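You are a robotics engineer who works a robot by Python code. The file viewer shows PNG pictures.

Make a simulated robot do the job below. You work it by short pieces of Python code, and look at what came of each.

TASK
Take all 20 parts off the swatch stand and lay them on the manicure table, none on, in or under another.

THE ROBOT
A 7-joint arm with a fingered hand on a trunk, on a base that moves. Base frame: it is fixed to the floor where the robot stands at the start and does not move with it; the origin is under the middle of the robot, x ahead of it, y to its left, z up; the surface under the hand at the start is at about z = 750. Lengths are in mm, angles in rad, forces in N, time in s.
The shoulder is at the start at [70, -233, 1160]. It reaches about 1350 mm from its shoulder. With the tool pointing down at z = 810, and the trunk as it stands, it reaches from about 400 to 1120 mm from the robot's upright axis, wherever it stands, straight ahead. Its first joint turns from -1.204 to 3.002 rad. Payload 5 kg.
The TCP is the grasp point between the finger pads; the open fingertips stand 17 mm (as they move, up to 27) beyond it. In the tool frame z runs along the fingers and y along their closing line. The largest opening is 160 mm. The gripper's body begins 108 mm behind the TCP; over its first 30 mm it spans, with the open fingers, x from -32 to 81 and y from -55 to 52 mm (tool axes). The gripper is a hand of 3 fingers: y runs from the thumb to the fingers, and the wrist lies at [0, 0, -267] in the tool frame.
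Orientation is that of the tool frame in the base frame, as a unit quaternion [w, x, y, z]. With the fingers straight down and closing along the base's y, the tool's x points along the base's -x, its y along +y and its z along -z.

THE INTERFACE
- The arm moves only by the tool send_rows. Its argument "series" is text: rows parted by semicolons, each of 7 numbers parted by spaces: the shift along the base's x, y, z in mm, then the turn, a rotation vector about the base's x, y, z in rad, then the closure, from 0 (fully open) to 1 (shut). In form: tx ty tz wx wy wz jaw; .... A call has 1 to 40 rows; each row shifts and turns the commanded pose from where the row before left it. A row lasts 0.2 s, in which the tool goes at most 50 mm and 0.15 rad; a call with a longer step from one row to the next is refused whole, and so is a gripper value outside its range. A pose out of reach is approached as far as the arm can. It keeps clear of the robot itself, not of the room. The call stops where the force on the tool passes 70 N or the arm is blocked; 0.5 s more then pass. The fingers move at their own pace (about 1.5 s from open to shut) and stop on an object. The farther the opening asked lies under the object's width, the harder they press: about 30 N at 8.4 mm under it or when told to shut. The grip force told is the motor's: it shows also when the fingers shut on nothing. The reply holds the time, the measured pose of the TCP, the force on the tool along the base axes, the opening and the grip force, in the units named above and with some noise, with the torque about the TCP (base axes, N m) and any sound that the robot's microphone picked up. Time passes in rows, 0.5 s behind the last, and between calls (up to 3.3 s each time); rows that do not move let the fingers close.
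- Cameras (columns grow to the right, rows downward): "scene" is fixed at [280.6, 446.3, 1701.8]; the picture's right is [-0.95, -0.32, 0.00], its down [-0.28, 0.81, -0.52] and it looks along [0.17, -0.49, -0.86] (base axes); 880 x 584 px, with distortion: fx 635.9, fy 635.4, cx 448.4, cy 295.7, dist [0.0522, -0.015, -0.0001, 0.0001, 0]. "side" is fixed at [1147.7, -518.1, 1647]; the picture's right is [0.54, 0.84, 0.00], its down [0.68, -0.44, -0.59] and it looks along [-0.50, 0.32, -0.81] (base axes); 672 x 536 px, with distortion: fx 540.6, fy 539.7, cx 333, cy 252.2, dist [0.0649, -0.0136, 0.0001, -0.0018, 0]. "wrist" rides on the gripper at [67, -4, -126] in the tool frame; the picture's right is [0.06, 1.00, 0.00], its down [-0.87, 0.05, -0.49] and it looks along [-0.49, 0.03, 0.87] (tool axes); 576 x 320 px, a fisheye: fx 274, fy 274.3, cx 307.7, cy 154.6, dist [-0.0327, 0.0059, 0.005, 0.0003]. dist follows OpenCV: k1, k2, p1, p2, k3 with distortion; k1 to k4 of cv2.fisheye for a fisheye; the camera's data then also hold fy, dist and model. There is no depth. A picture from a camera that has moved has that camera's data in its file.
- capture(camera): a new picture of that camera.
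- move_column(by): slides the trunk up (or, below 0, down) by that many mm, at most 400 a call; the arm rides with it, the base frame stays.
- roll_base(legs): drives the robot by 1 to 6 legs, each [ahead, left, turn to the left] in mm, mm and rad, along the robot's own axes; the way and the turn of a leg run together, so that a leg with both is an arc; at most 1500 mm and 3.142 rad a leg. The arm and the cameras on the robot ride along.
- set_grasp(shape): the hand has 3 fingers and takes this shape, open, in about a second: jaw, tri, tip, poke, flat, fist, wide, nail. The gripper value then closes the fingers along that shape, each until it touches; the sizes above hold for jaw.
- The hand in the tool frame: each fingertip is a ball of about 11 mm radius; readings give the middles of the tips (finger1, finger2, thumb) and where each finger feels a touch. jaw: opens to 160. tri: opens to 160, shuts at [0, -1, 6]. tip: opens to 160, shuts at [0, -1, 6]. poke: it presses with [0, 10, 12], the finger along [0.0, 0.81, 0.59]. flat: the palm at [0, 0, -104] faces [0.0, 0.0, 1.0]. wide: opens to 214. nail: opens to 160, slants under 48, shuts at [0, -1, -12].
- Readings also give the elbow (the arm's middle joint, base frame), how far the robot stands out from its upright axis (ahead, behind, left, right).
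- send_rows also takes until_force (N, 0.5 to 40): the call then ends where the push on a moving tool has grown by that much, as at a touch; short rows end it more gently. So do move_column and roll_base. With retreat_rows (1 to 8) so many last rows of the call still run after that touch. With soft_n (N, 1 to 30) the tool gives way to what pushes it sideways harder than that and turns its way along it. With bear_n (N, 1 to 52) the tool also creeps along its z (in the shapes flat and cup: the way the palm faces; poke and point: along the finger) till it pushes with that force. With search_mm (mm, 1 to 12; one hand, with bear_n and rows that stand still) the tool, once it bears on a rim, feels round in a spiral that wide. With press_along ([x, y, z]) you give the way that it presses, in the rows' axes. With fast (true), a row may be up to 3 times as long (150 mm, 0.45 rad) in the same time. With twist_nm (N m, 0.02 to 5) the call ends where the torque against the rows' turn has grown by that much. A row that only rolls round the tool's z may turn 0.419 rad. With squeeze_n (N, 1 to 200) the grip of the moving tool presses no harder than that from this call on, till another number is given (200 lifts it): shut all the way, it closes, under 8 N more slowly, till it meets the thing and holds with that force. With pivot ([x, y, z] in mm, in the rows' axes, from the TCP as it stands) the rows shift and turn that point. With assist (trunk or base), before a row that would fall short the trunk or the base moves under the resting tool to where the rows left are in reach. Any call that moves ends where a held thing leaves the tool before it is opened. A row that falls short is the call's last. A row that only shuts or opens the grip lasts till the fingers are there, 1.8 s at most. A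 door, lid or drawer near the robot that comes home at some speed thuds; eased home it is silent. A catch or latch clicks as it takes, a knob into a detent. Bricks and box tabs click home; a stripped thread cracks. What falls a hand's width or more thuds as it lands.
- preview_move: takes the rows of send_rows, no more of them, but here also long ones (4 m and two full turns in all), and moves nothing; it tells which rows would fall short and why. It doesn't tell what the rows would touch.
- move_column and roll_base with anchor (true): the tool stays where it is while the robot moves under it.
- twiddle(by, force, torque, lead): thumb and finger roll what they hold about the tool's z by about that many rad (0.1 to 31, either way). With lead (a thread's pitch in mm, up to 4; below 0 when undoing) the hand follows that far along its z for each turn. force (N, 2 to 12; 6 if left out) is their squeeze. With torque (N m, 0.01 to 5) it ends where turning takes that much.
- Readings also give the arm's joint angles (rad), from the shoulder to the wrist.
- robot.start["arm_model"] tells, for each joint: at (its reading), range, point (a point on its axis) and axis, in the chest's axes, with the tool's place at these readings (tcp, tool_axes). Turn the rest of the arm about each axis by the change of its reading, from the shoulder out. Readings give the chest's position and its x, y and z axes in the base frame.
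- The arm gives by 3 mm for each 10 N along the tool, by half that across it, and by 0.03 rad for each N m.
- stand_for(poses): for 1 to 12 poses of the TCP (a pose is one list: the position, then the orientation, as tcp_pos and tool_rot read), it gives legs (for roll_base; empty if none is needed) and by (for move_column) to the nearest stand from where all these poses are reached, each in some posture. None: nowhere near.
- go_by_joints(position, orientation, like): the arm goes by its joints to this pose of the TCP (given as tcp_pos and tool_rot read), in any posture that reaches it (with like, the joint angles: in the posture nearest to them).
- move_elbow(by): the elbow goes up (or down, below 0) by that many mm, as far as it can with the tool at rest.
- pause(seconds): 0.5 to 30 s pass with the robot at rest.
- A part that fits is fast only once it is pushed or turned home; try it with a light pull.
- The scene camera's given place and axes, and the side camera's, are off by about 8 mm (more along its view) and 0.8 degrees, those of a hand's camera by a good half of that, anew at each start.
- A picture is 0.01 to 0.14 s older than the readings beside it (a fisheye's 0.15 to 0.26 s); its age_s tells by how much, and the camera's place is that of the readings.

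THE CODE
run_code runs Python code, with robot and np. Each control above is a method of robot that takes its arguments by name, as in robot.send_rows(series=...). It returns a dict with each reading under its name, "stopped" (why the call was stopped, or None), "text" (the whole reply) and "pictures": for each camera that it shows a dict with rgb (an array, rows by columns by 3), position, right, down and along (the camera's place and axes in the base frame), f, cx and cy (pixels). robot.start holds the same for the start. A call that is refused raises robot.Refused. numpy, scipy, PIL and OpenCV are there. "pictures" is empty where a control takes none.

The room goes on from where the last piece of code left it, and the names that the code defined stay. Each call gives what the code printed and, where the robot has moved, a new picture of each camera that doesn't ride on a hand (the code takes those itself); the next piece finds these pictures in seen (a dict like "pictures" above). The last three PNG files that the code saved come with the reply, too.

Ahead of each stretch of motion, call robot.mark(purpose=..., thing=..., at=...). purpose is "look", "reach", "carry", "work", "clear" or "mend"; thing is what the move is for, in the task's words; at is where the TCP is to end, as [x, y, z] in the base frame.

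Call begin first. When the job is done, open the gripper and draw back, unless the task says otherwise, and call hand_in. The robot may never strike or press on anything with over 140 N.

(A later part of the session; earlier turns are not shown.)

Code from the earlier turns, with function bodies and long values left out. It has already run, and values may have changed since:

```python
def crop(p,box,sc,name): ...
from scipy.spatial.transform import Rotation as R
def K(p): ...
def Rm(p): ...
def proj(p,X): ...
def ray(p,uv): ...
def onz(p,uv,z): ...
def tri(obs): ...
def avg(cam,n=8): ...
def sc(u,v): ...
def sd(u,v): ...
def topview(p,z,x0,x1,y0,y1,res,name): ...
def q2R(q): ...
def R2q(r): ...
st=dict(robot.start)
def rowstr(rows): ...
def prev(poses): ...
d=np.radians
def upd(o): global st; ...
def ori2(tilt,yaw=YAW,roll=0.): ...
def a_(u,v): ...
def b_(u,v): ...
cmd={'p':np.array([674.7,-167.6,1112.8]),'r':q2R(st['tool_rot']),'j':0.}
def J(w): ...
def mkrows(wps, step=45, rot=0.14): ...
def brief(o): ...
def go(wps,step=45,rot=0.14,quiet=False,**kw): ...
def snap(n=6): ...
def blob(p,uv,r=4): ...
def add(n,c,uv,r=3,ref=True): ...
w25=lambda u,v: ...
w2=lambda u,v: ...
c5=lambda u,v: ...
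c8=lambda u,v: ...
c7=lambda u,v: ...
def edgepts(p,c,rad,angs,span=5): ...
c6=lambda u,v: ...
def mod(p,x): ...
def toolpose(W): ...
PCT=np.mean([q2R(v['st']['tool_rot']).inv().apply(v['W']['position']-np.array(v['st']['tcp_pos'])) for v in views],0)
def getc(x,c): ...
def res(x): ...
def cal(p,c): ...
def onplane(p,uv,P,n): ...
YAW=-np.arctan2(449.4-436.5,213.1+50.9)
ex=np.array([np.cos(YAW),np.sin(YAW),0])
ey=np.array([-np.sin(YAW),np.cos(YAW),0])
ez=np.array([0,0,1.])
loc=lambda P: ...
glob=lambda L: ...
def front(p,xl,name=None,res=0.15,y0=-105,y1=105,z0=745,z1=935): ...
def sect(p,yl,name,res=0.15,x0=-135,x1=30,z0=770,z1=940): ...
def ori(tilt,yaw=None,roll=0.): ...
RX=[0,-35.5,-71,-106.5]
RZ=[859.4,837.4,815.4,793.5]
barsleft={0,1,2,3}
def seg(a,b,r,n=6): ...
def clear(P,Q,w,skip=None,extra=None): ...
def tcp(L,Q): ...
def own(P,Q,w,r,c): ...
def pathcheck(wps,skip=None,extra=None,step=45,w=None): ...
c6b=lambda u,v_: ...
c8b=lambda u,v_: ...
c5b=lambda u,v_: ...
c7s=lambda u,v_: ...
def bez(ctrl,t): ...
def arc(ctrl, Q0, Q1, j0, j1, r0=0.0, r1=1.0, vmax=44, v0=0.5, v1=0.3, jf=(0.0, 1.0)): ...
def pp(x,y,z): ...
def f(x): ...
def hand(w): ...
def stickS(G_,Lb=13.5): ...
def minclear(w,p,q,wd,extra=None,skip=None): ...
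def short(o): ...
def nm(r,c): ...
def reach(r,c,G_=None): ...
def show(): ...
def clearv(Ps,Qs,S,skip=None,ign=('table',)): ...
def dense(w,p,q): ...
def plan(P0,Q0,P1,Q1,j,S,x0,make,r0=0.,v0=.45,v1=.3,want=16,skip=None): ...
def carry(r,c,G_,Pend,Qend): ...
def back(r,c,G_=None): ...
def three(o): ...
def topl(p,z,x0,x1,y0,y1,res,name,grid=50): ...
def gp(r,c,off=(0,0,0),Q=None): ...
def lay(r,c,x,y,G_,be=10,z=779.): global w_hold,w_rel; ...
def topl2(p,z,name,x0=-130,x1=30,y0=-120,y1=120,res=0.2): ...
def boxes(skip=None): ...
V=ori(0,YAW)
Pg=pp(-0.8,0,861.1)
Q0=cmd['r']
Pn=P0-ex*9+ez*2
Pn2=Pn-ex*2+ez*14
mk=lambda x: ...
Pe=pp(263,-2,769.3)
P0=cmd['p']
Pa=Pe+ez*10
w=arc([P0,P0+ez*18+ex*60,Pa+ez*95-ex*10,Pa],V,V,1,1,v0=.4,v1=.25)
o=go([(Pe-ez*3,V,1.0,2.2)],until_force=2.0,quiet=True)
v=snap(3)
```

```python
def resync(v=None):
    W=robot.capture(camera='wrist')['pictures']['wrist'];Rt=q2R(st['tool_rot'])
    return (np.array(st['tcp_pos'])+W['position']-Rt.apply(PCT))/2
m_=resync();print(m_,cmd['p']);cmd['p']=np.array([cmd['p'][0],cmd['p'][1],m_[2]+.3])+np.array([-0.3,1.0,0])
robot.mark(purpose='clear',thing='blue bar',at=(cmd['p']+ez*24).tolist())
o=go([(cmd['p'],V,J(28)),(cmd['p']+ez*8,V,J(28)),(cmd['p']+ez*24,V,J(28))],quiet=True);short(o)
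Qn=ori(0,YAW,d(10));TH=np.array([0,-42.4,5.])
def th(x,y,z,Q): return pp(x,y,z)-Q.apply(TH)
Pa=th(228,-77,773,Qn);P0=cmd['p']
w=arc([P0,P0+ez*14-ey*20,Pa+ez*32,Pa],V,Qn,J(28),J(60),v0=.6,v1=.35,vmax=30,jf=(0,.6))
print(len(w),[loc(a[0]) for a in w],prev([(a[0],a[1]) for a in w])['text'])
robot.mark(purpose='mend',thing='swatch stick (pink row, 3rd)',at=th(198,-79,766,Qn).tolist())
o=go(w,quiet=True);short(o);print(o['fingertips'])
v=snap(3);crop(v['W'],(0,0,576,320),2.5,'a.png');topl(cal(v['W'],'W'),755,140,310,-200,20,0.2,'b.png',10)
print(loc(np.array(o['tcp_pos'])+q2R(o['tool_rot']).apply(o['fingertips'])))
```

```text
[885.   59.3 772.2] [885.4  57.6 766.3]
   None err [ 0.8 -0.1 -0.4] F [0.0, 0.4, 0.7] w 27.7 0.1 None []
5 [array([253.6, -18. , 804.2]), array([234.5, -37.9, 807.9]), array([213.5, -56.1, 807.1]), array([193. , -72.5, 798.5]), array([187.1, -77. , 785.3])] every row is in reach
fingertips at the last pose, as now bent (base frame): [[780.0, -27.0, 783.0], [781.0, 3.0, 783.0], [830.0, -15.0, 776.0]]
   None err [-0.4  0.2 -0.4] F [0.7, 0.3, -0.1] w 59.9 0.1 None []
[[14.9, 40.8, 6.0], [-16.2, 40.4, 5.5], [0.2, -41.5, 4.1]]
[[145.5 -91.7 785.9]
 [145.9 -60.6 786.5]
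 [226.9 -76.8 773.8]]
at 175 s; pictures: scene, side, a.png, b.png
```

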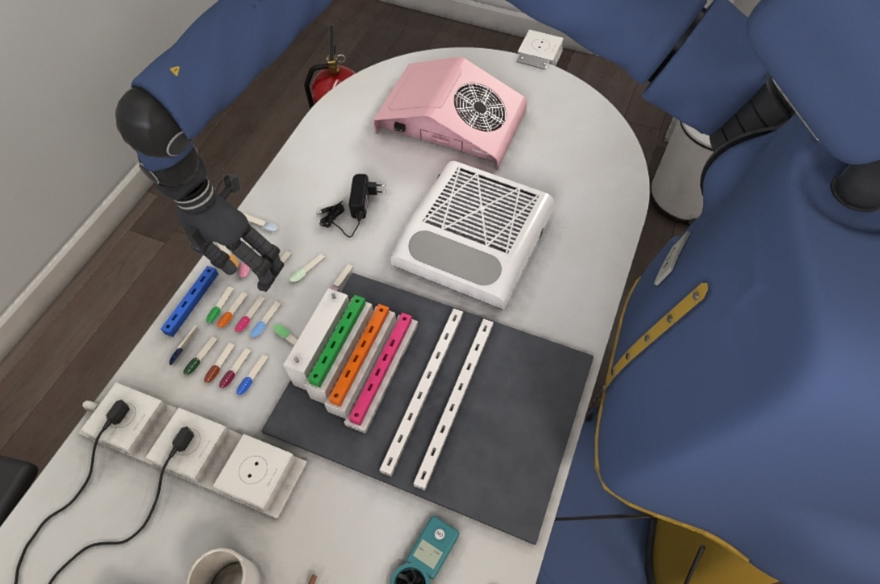

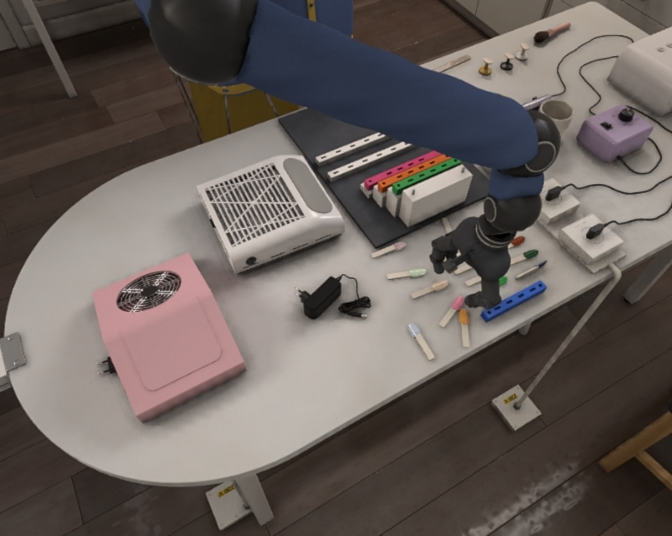

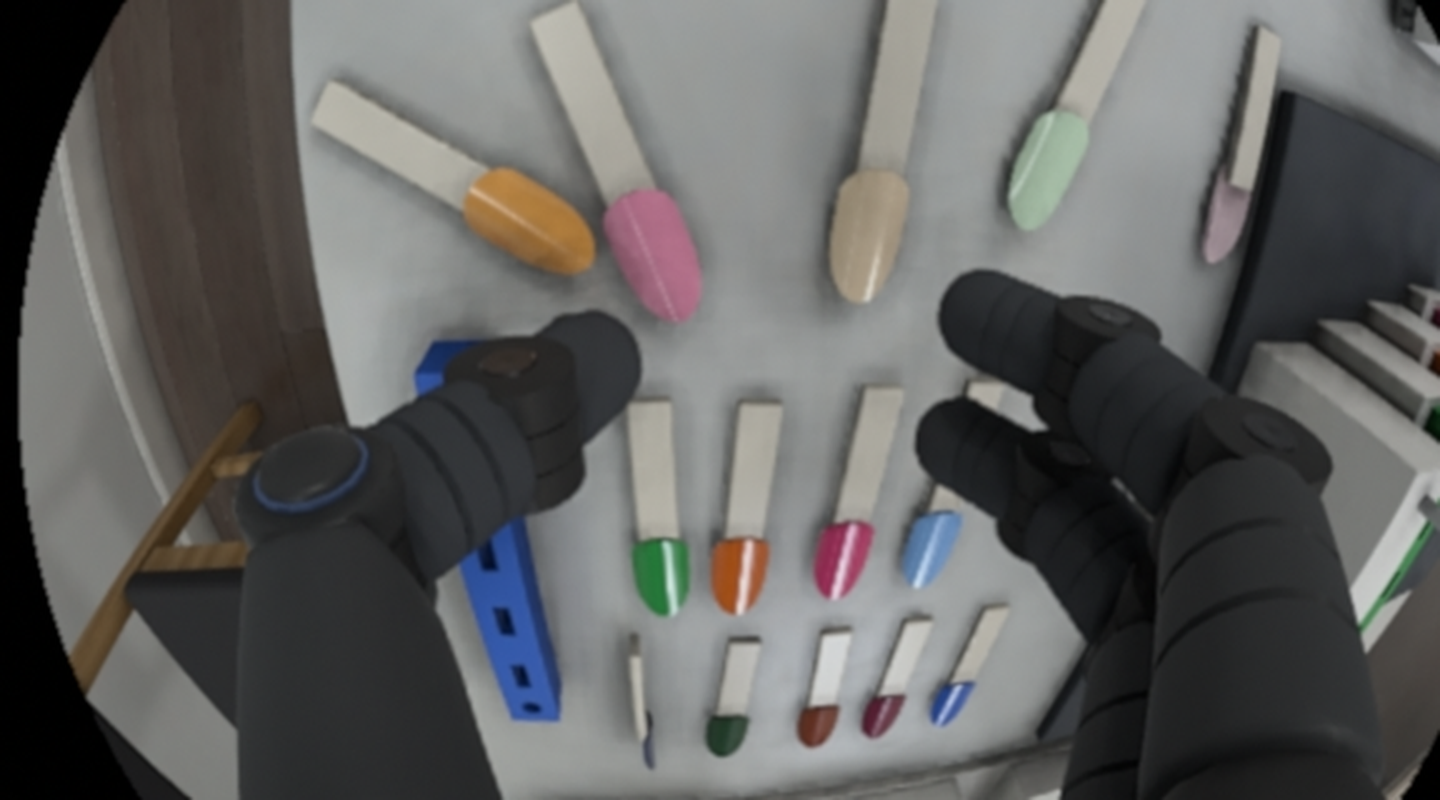

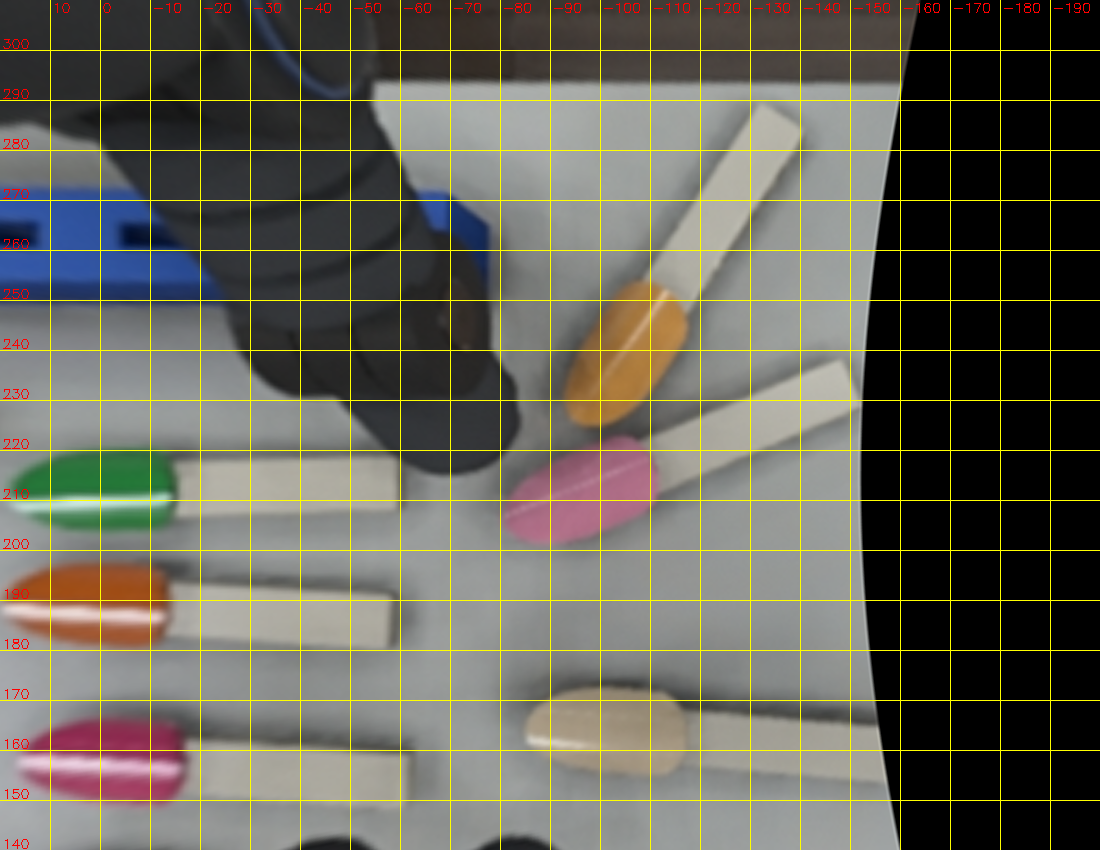

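```python
dv=(ex*-22+ey*-10)/3
rows=[[*(-ez*2.4+(-ex*.2-ey*.4)),0,0,0,J(60)]]*5+[[0,0,1.0,0,0,0,J(60)]]+[[*dv,0,0,0,J(60)]]*3
o=upd(robot.send_rows(series=rowstr(rows),until_force=2.0,retreat_rows=4));brief(o)
print(loc(np.array(o['tcp_pos'])+q2R(o['tool_rot']).apply(o['fingertips'])))
cmd['p']=resync();print(loc(cmd['p']))
v=snap(3);crop(v['W'],(0,0,576,320),2.5,'a.png');topl(cal(v['W'],'W'),755,140,310,-200,20,0.2,'b.png',10)
```

```text
stopped:None | tcp_pos:[782.3, -25.7, 775.2] | contact_force:[0.3, 0.4, 0.7] | gripper_width:60.6 | grasp_force:0.1 | fingertips:[[14.9, 40.8, 6.0], [-16.2, 40.4, 5.5], [-0.7, -42.7, 4.3]] | joint angles:[1.878, 0.269, -2.124, 1.566, -1.143, 0.457, -0.253]
    ['touch: [-, -, [6.2, -46.6, 18.1]]', "joints allow a turn about the tool's z of: [3.316, -2.967]", 'a touch in row 6; it went on from row 7']
[[ 122.9 -105.1  776.1]
 [ 123.4  -74.   776.7]
 [ 205.5  -89.4  763.8]]
[163.6 -89.4 776. ]
at 178 s; pictures: scene, side, a.png, b.png
```

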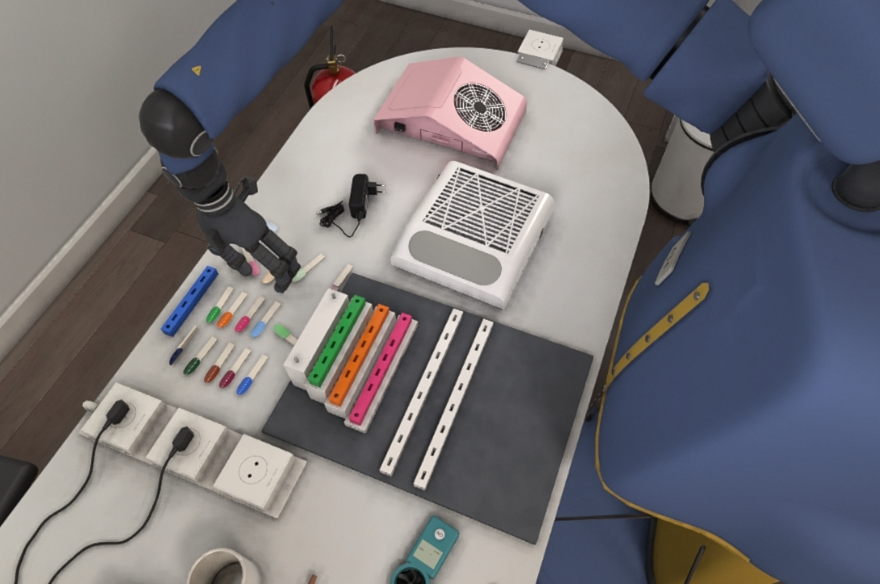

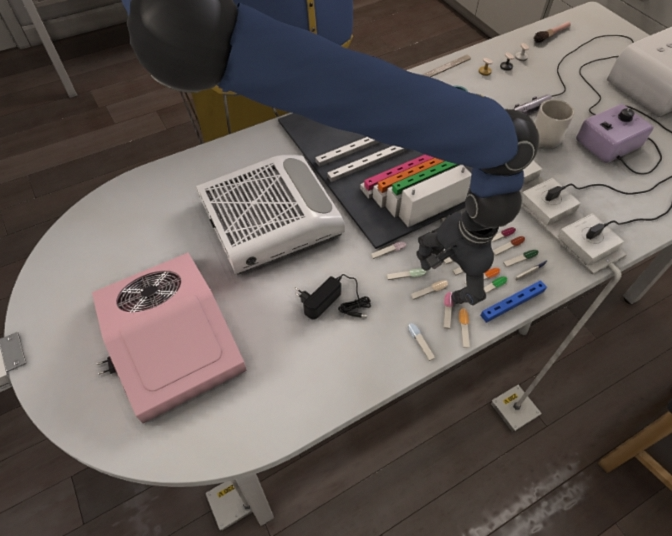

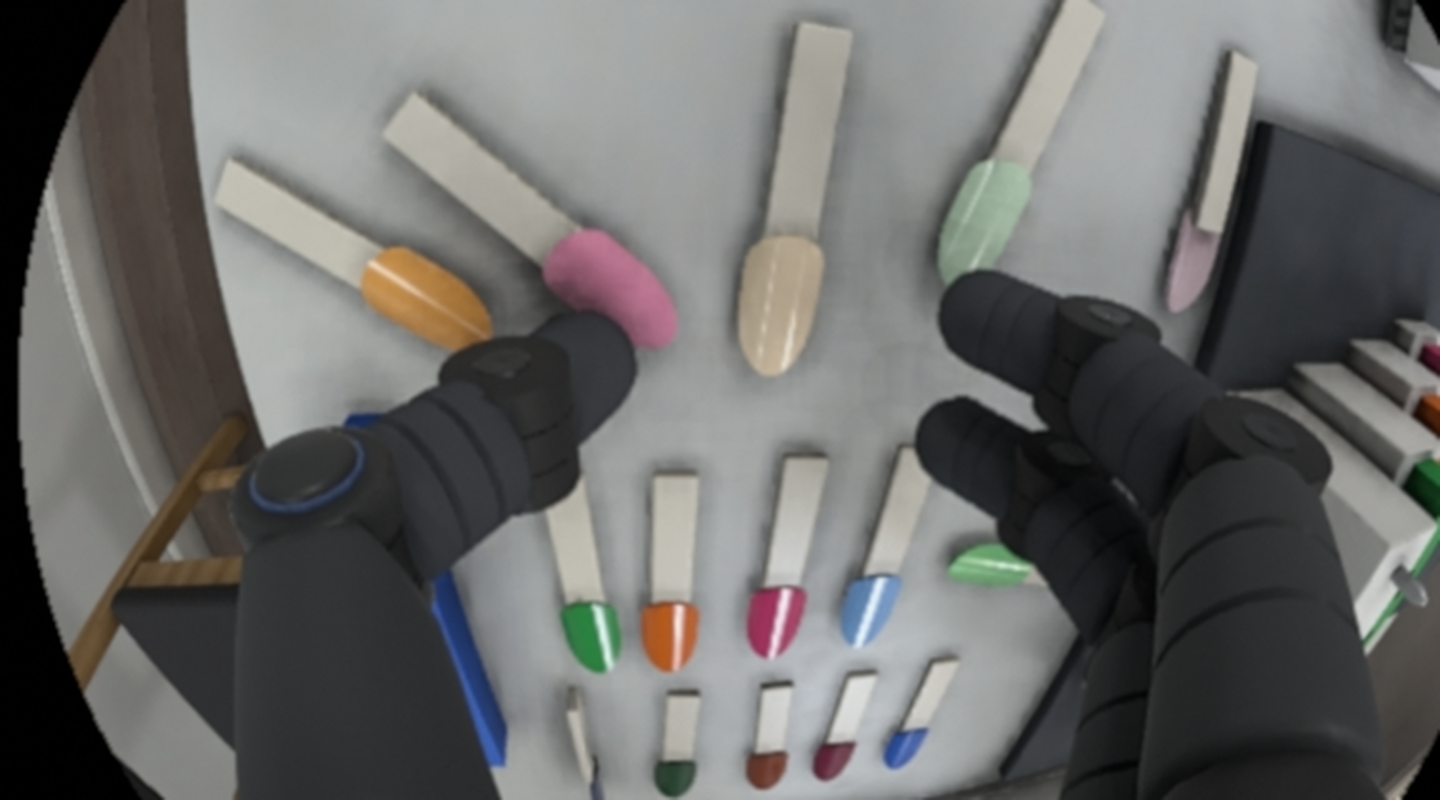

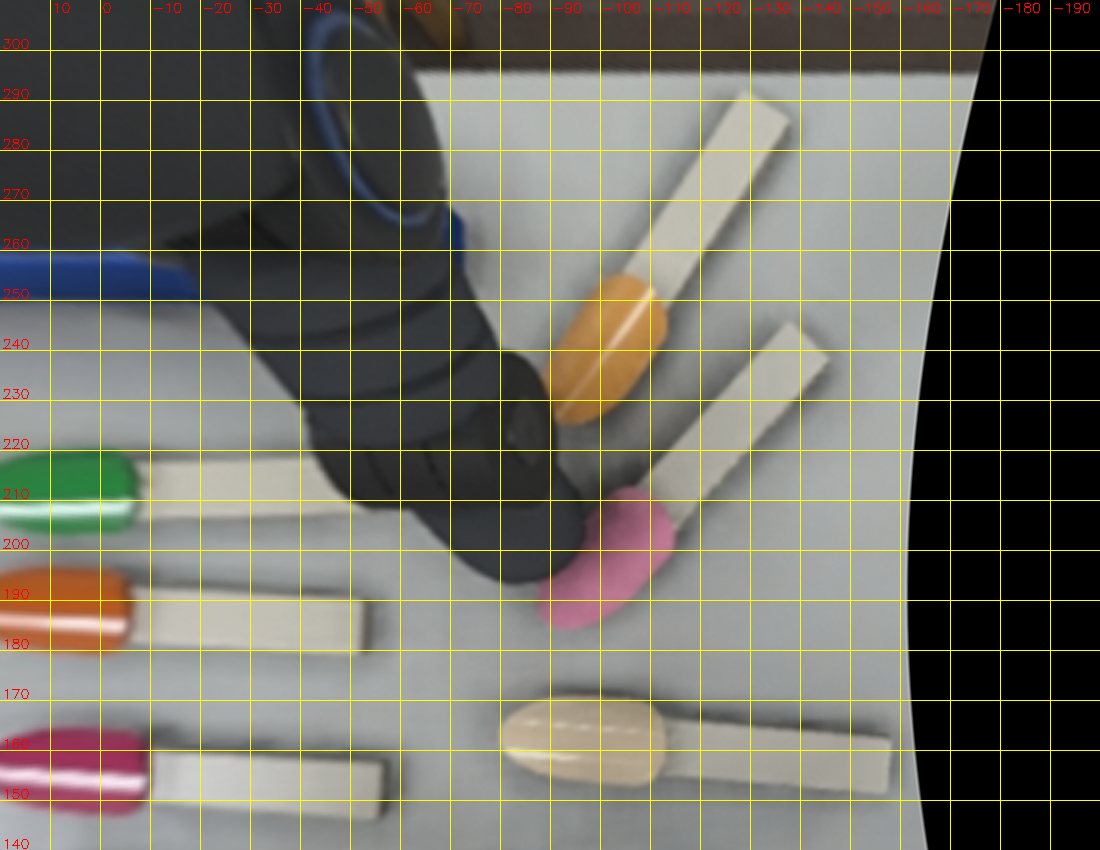

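```python
Qw=ori(0,YAW-np.pi/2);Qm=R.from_rotvec(ex*d(10))*Qw
Pa=th(83,13,772,Qm);P0=cmd['p']
w=arc([P0,P0+ez*50,Pa+ez*55+ex*15,Pa],Qn,Qm,J(60),J(60),0.08,.92,v0=.8,v1=.5)
Ps,Qs=dense(w,P0,Qn);print(len(w),clearv(Ps,Qs,hand(60)).round(),[round(min((q.apply(hand(60)[:,:3])[:,2]-hand(60)[:,3])+p[2])) for p,q in zip(Ps,Qs)],prev([(a[0],a[1]) for a in w])['text'])
robot.mark(purpose='mend',thing='swatch stick (green row, 3rd)',at=th(88,-22,765,Qm).tolist())
o=go(w,quiet=True);short(o)
print(loc(np.array(o['tcp_pos'])+q2R(o['tool_rot']).apply(o['fingertips'])))
v=snap(3);crop(v['W'],(0,0,576,320),2.5,'a.png');topl(cal(v['W'],'W'),755,10,150,-190,60,0.2,'b.png',10)
```

```text
14 [80. 80. 79. 76. 73. 70. 66. 64. 61. 58. 55. 53. 51. 49. 47. 45. 44. 42.
 41. 40. 39. 40. 41. 43. 44. 45. 44. 43.] [759, 765, 770, 776, 779, 783, 786, 789, 791, 793, 794, 796, 796, 797, 797, 797, 796, 795, 793, 791, 788, 785, 782, 778, 774, 769, 765, 761] every row is in reach
fingertips at the last pose, as now bent (base frame): [[695.0, 165.0, 786.0], [725.0, 163.0, 786.0], [706.0, 83.0, 773.0]]
   None err [-0.9 -0.6 -0.7] F [-0.1, 0.4, -0.1] w 60.4 0.1 None []
[[ 67.1  94.5 784.7]
 [ 98.2  94.1 785.1]
 [ 82.9  12.  772. ]]
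at 181 s; pictures: scene, side, a.png, b.png
```

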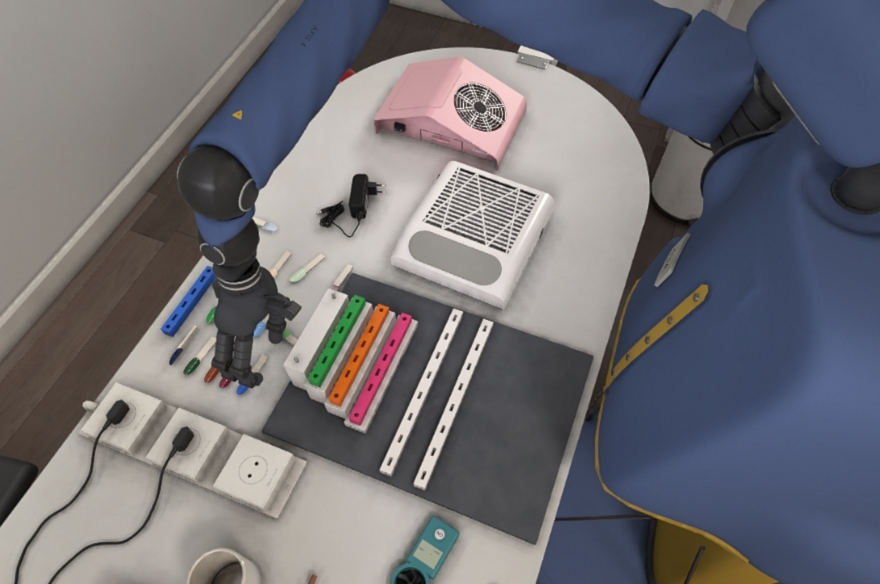

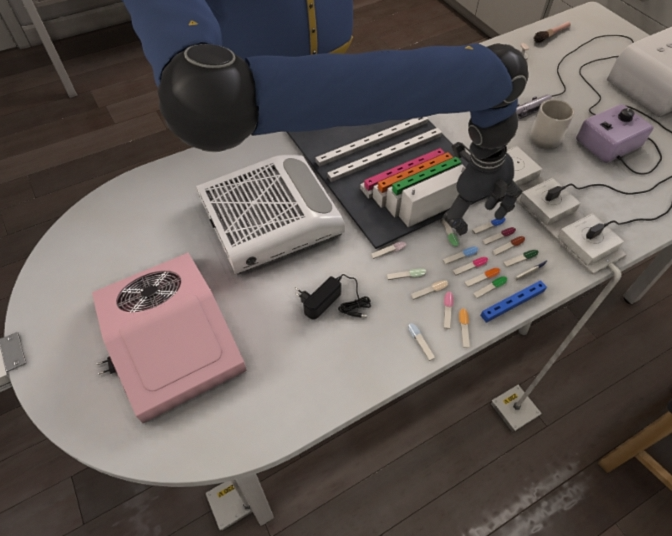

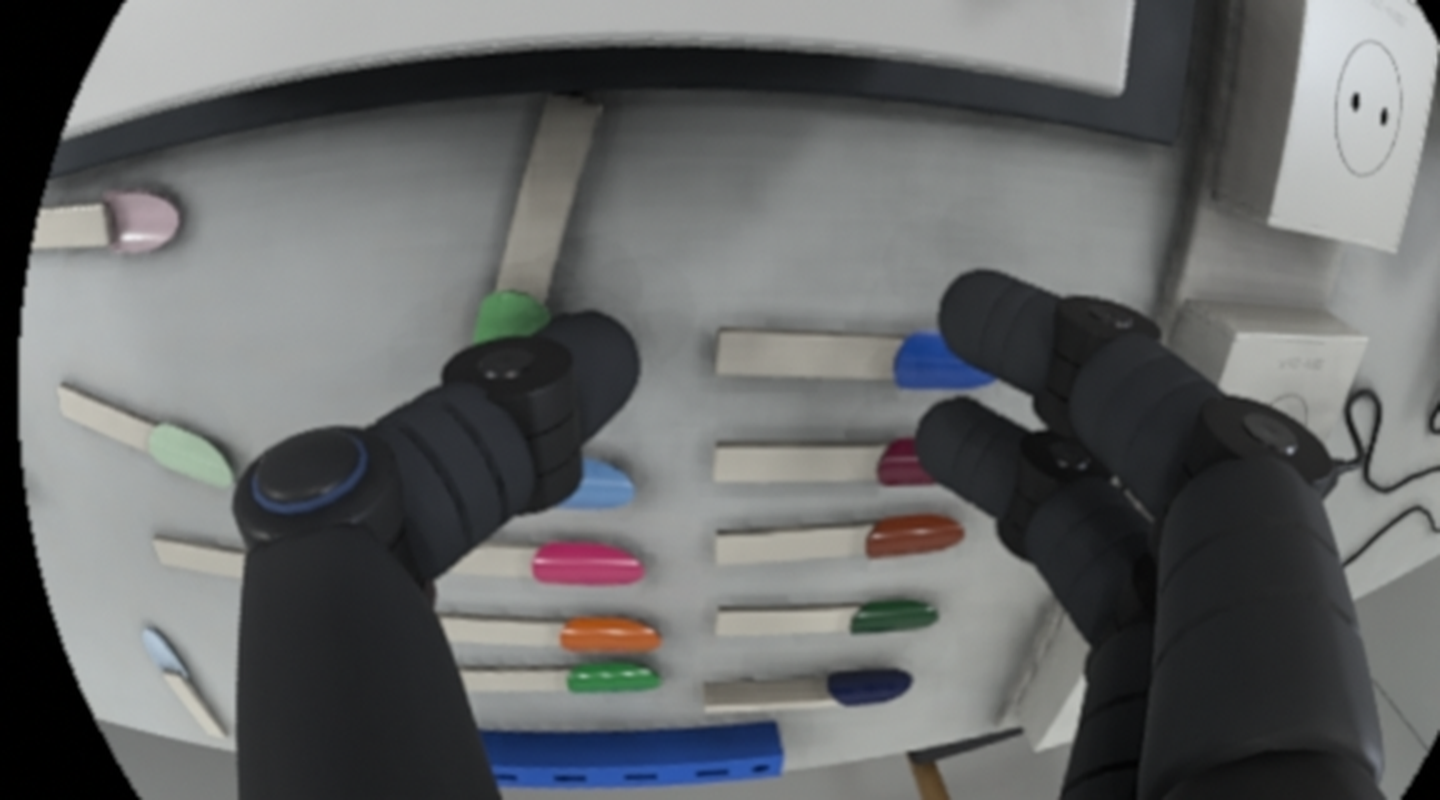

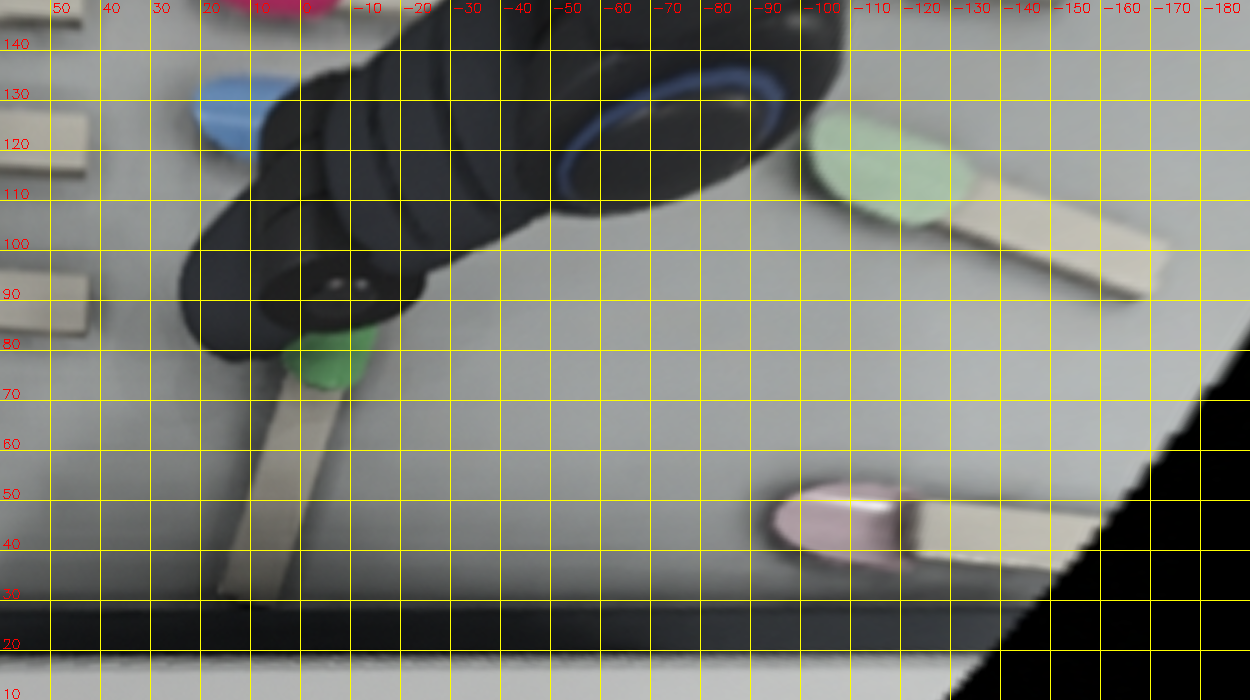

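```python
wp=[(th(83,17,768,Qm),Qm,J(60),49),(th(83,16,765.3,Qm),Qm,J(60),49),(th(85,6,765.3,Qm),Qm,J(60),49),(th(88,-7,765.3,Qm),Qm,J(60),49),(th(90,-20,765.3,Qm),Qm,J(60),49)]
o=go(wp,quiet=True);short(o)
v=snap(2);topl(cal(v['W'],'W'),755,10,150,-190,60,0.25,'b.png',10);crop(v['D'],(400,190,520,290),8,'a.png')
```

```text
None err [-0.5 -0.3 -0.5] F [0.3, -0.5, 0.5] w 60.4 0.1 None []
at 183 s; pictures: scene, side, b.png, a.png
```

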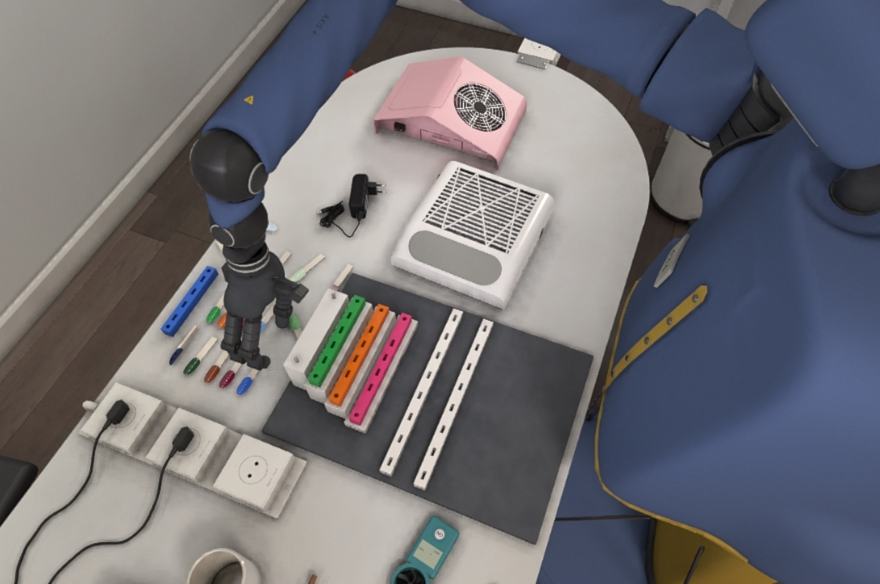

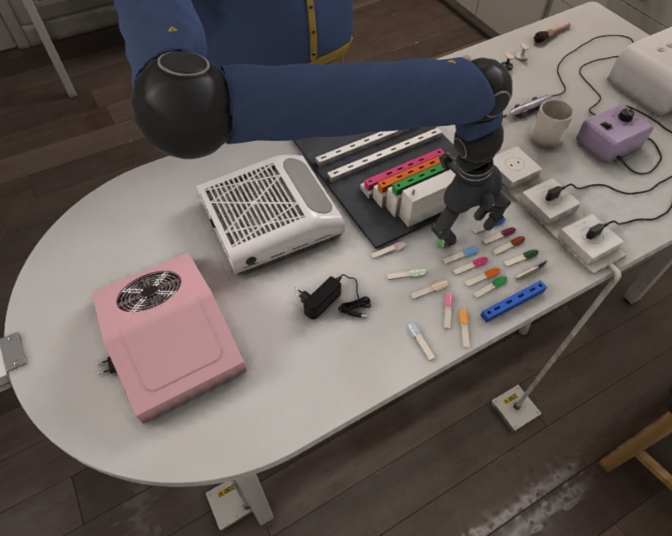

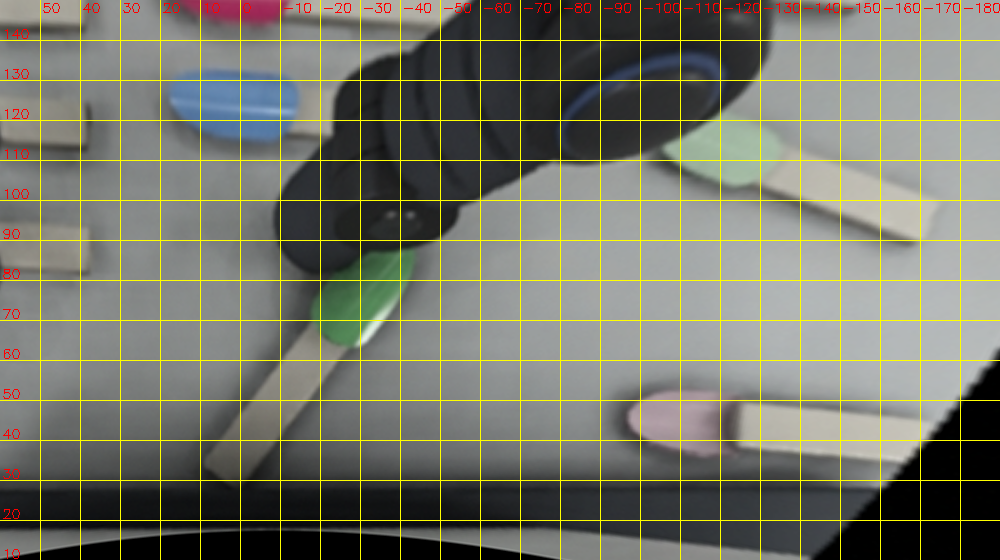

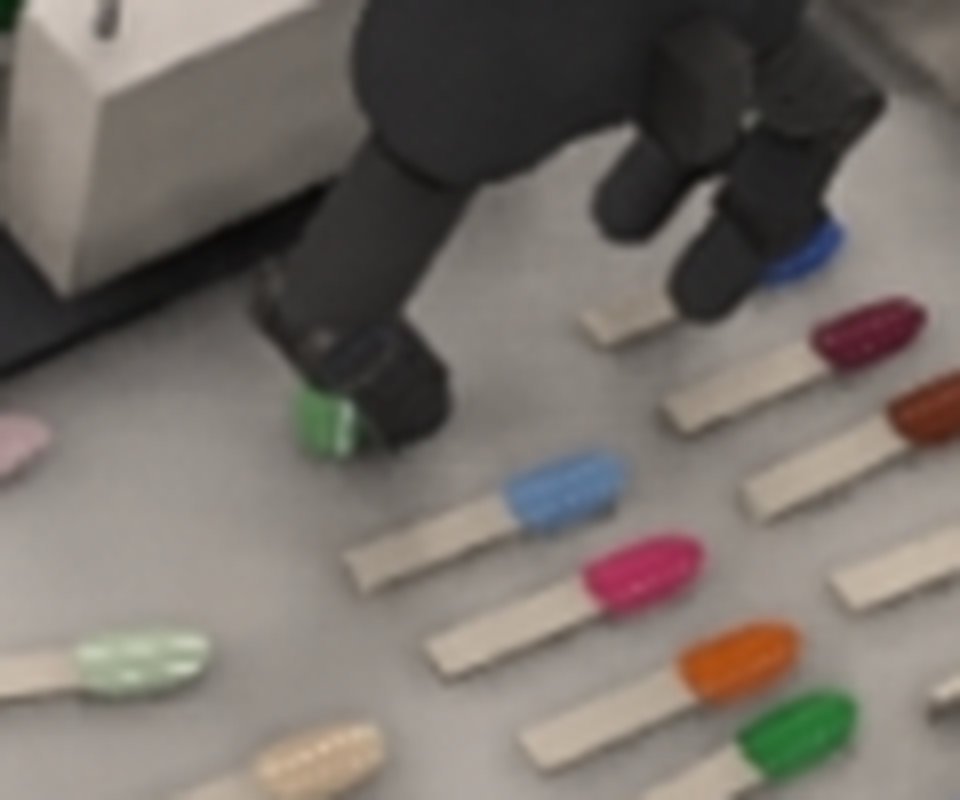

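```python
Qk=R.from_rotvec(ez*d(-7))*Qm
wp=[(th(88,-18,778,Qm),Qm,J(60),49),(th(68,-29,781,Qk),Qk,J(60),49),(th(51,-35,776,Qk),Qk,J(60),49),(th(49,-35,767,Qk),Qk,J(60),49),(th(50,-33,765.3,Qk),Qk,J(60),49),(th(58,-24,765.3,Qk),Qk,J(60),49),(th(66,-15,765.3,Qk),Qk,J(60),49)]
Ps,Qs=dense(wp,cmd['p'],cmd['r']);cl=clearv(Ps,Qs,hand(60));print(cl.round());assert cl.min()>8
robot.mark(purpose='mend',thing='swatch stick (green row, 3rd)',at=wp[-1][0].tolist())
o=go(wp,quiet=True);short(o)
v=snap(2);topl(cal(v['W'],'W'),755,10,150,-190,60,0.25,'b.png',10);crop(v['W'],(0,0,576,320),2,'a.png')
```

```text
[42. 42. 38. 29. 21. 12. 11. 10. 11. 11. 15. 19. 23. 27.]
   None err [ 0.9 -0.4  1.1] F [-0.8, 0.3, 0.9] w 60.4 0.2 None []
at 184 s; pictures: scene, side, b.png, a.png
```

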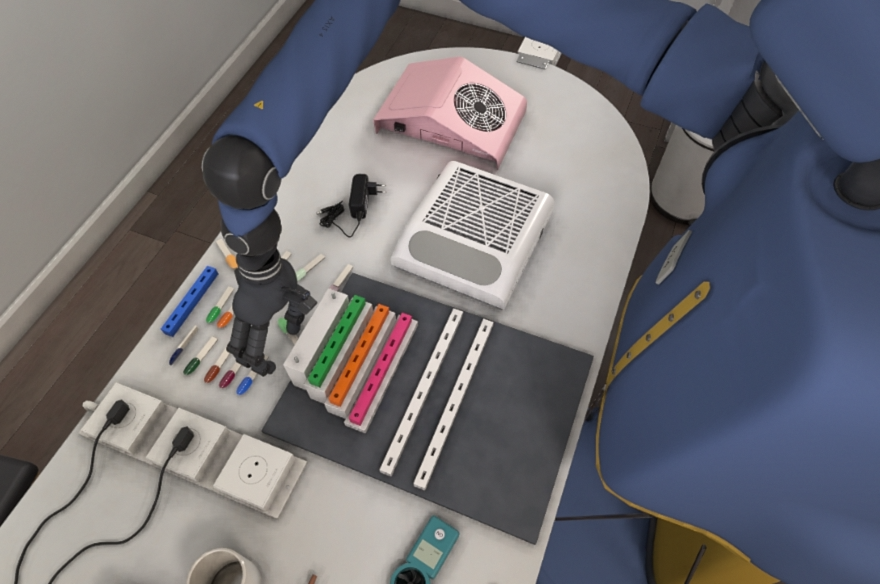

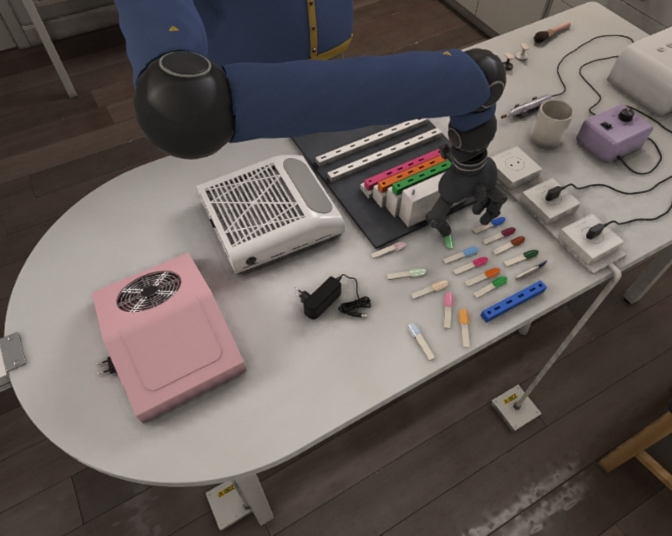

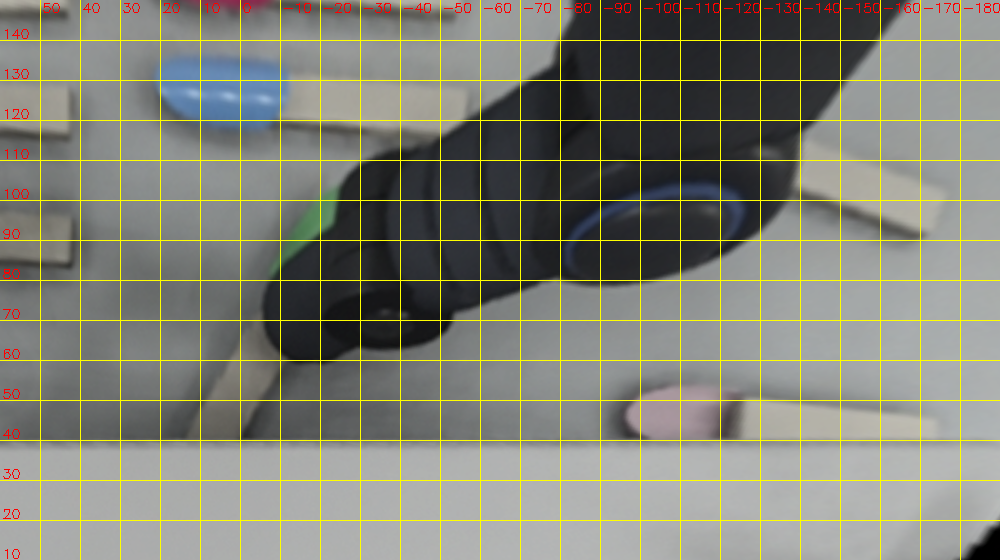

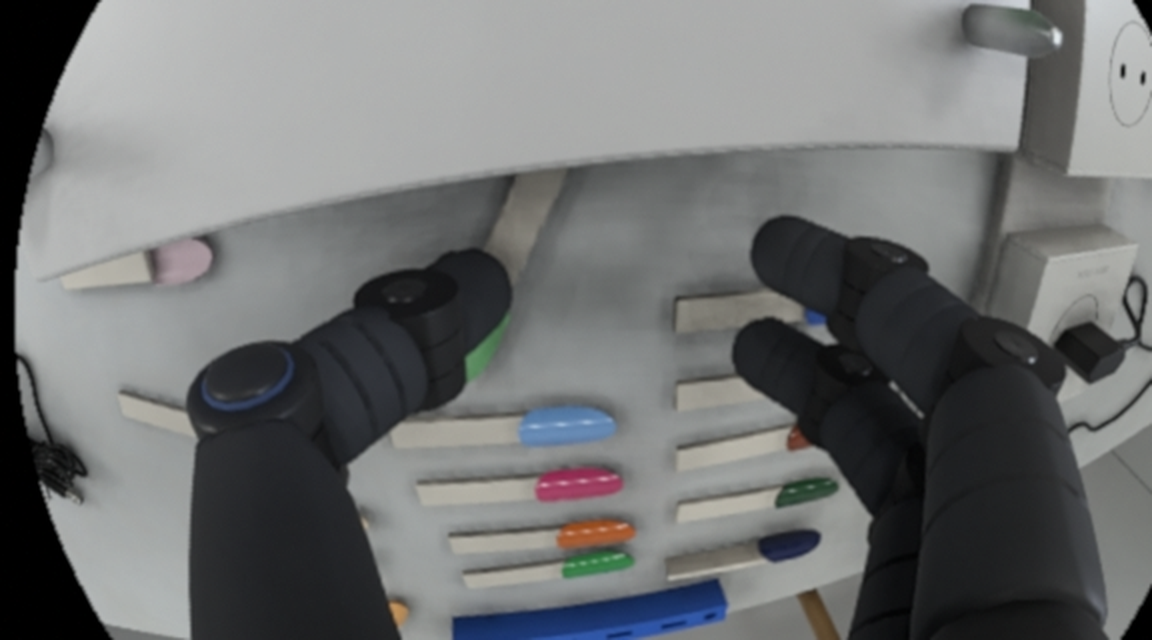

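```python
P0=cmd['p'];Pa=pp(-35.5,0,885)
w=arc([P0,P0+ez*90,pp(45,0,925),Pa],cmd['r'],Qw,J(60),0,0.1,.8,v0=.4,v1=.4,vmax=36,jf=(.15,.7))
Ps,Qs=dense(w,P0,cmd['r']);print(len(w),np.minimum(clearv(Ps,Qs,hand(60)),clearv(Ps,Qs,hand(110))).round(),prev([(a[0],a[1]) for a in w])['text'])
robot.mark(purpose='reach',thing='green bar',at=pp(-35.5,0,825).tolist())
o=go(w,quiet=True);short(o)
o=upd(robot.set_grasp(shape='wide'));cmd['j']=0.;brief(o)
v=snap(4);crop(v['W'],(0,0,576,320),2.5,'a.png');crop(v['D'],(340,70,520,290),5,'b.png');crop(v['S'],(230,170,420,420),4,'c.png')
```

```text
7 [26. 26. 27. 27. 22. 22. 23. 31. 32. 38. 36. 33. 29. 25.] every row is in reach
fingertips at the last pose, as now bent (base frame): [[574.0, 116.0, 878.0], [604.0, 114.0, 878.0], [585.0, 33.0, 879.0]]
   None err [ 1.3 -1.3  1. ] F [0.6, -0.3, -0.9] w 159.3 0.0 None []
stopped:None | tcp_pos:[588.8, 72.6, 885.9] | contact_force:[-0.1, 0.0, -0.4] | gripper_width:213.9 | grasp_force:0.1 | fingertips:[[15.5, 118.7, -11.0], [-14.6, 118.5, -10.9], [0.0, -119.2, -15.1]] | joint angles:[2.018, 0.241, -1.887, 2.072, -1.187, 0.281, 1.868]
at 187 s; pictures: scene, side, a.png, b.png, c.png
```

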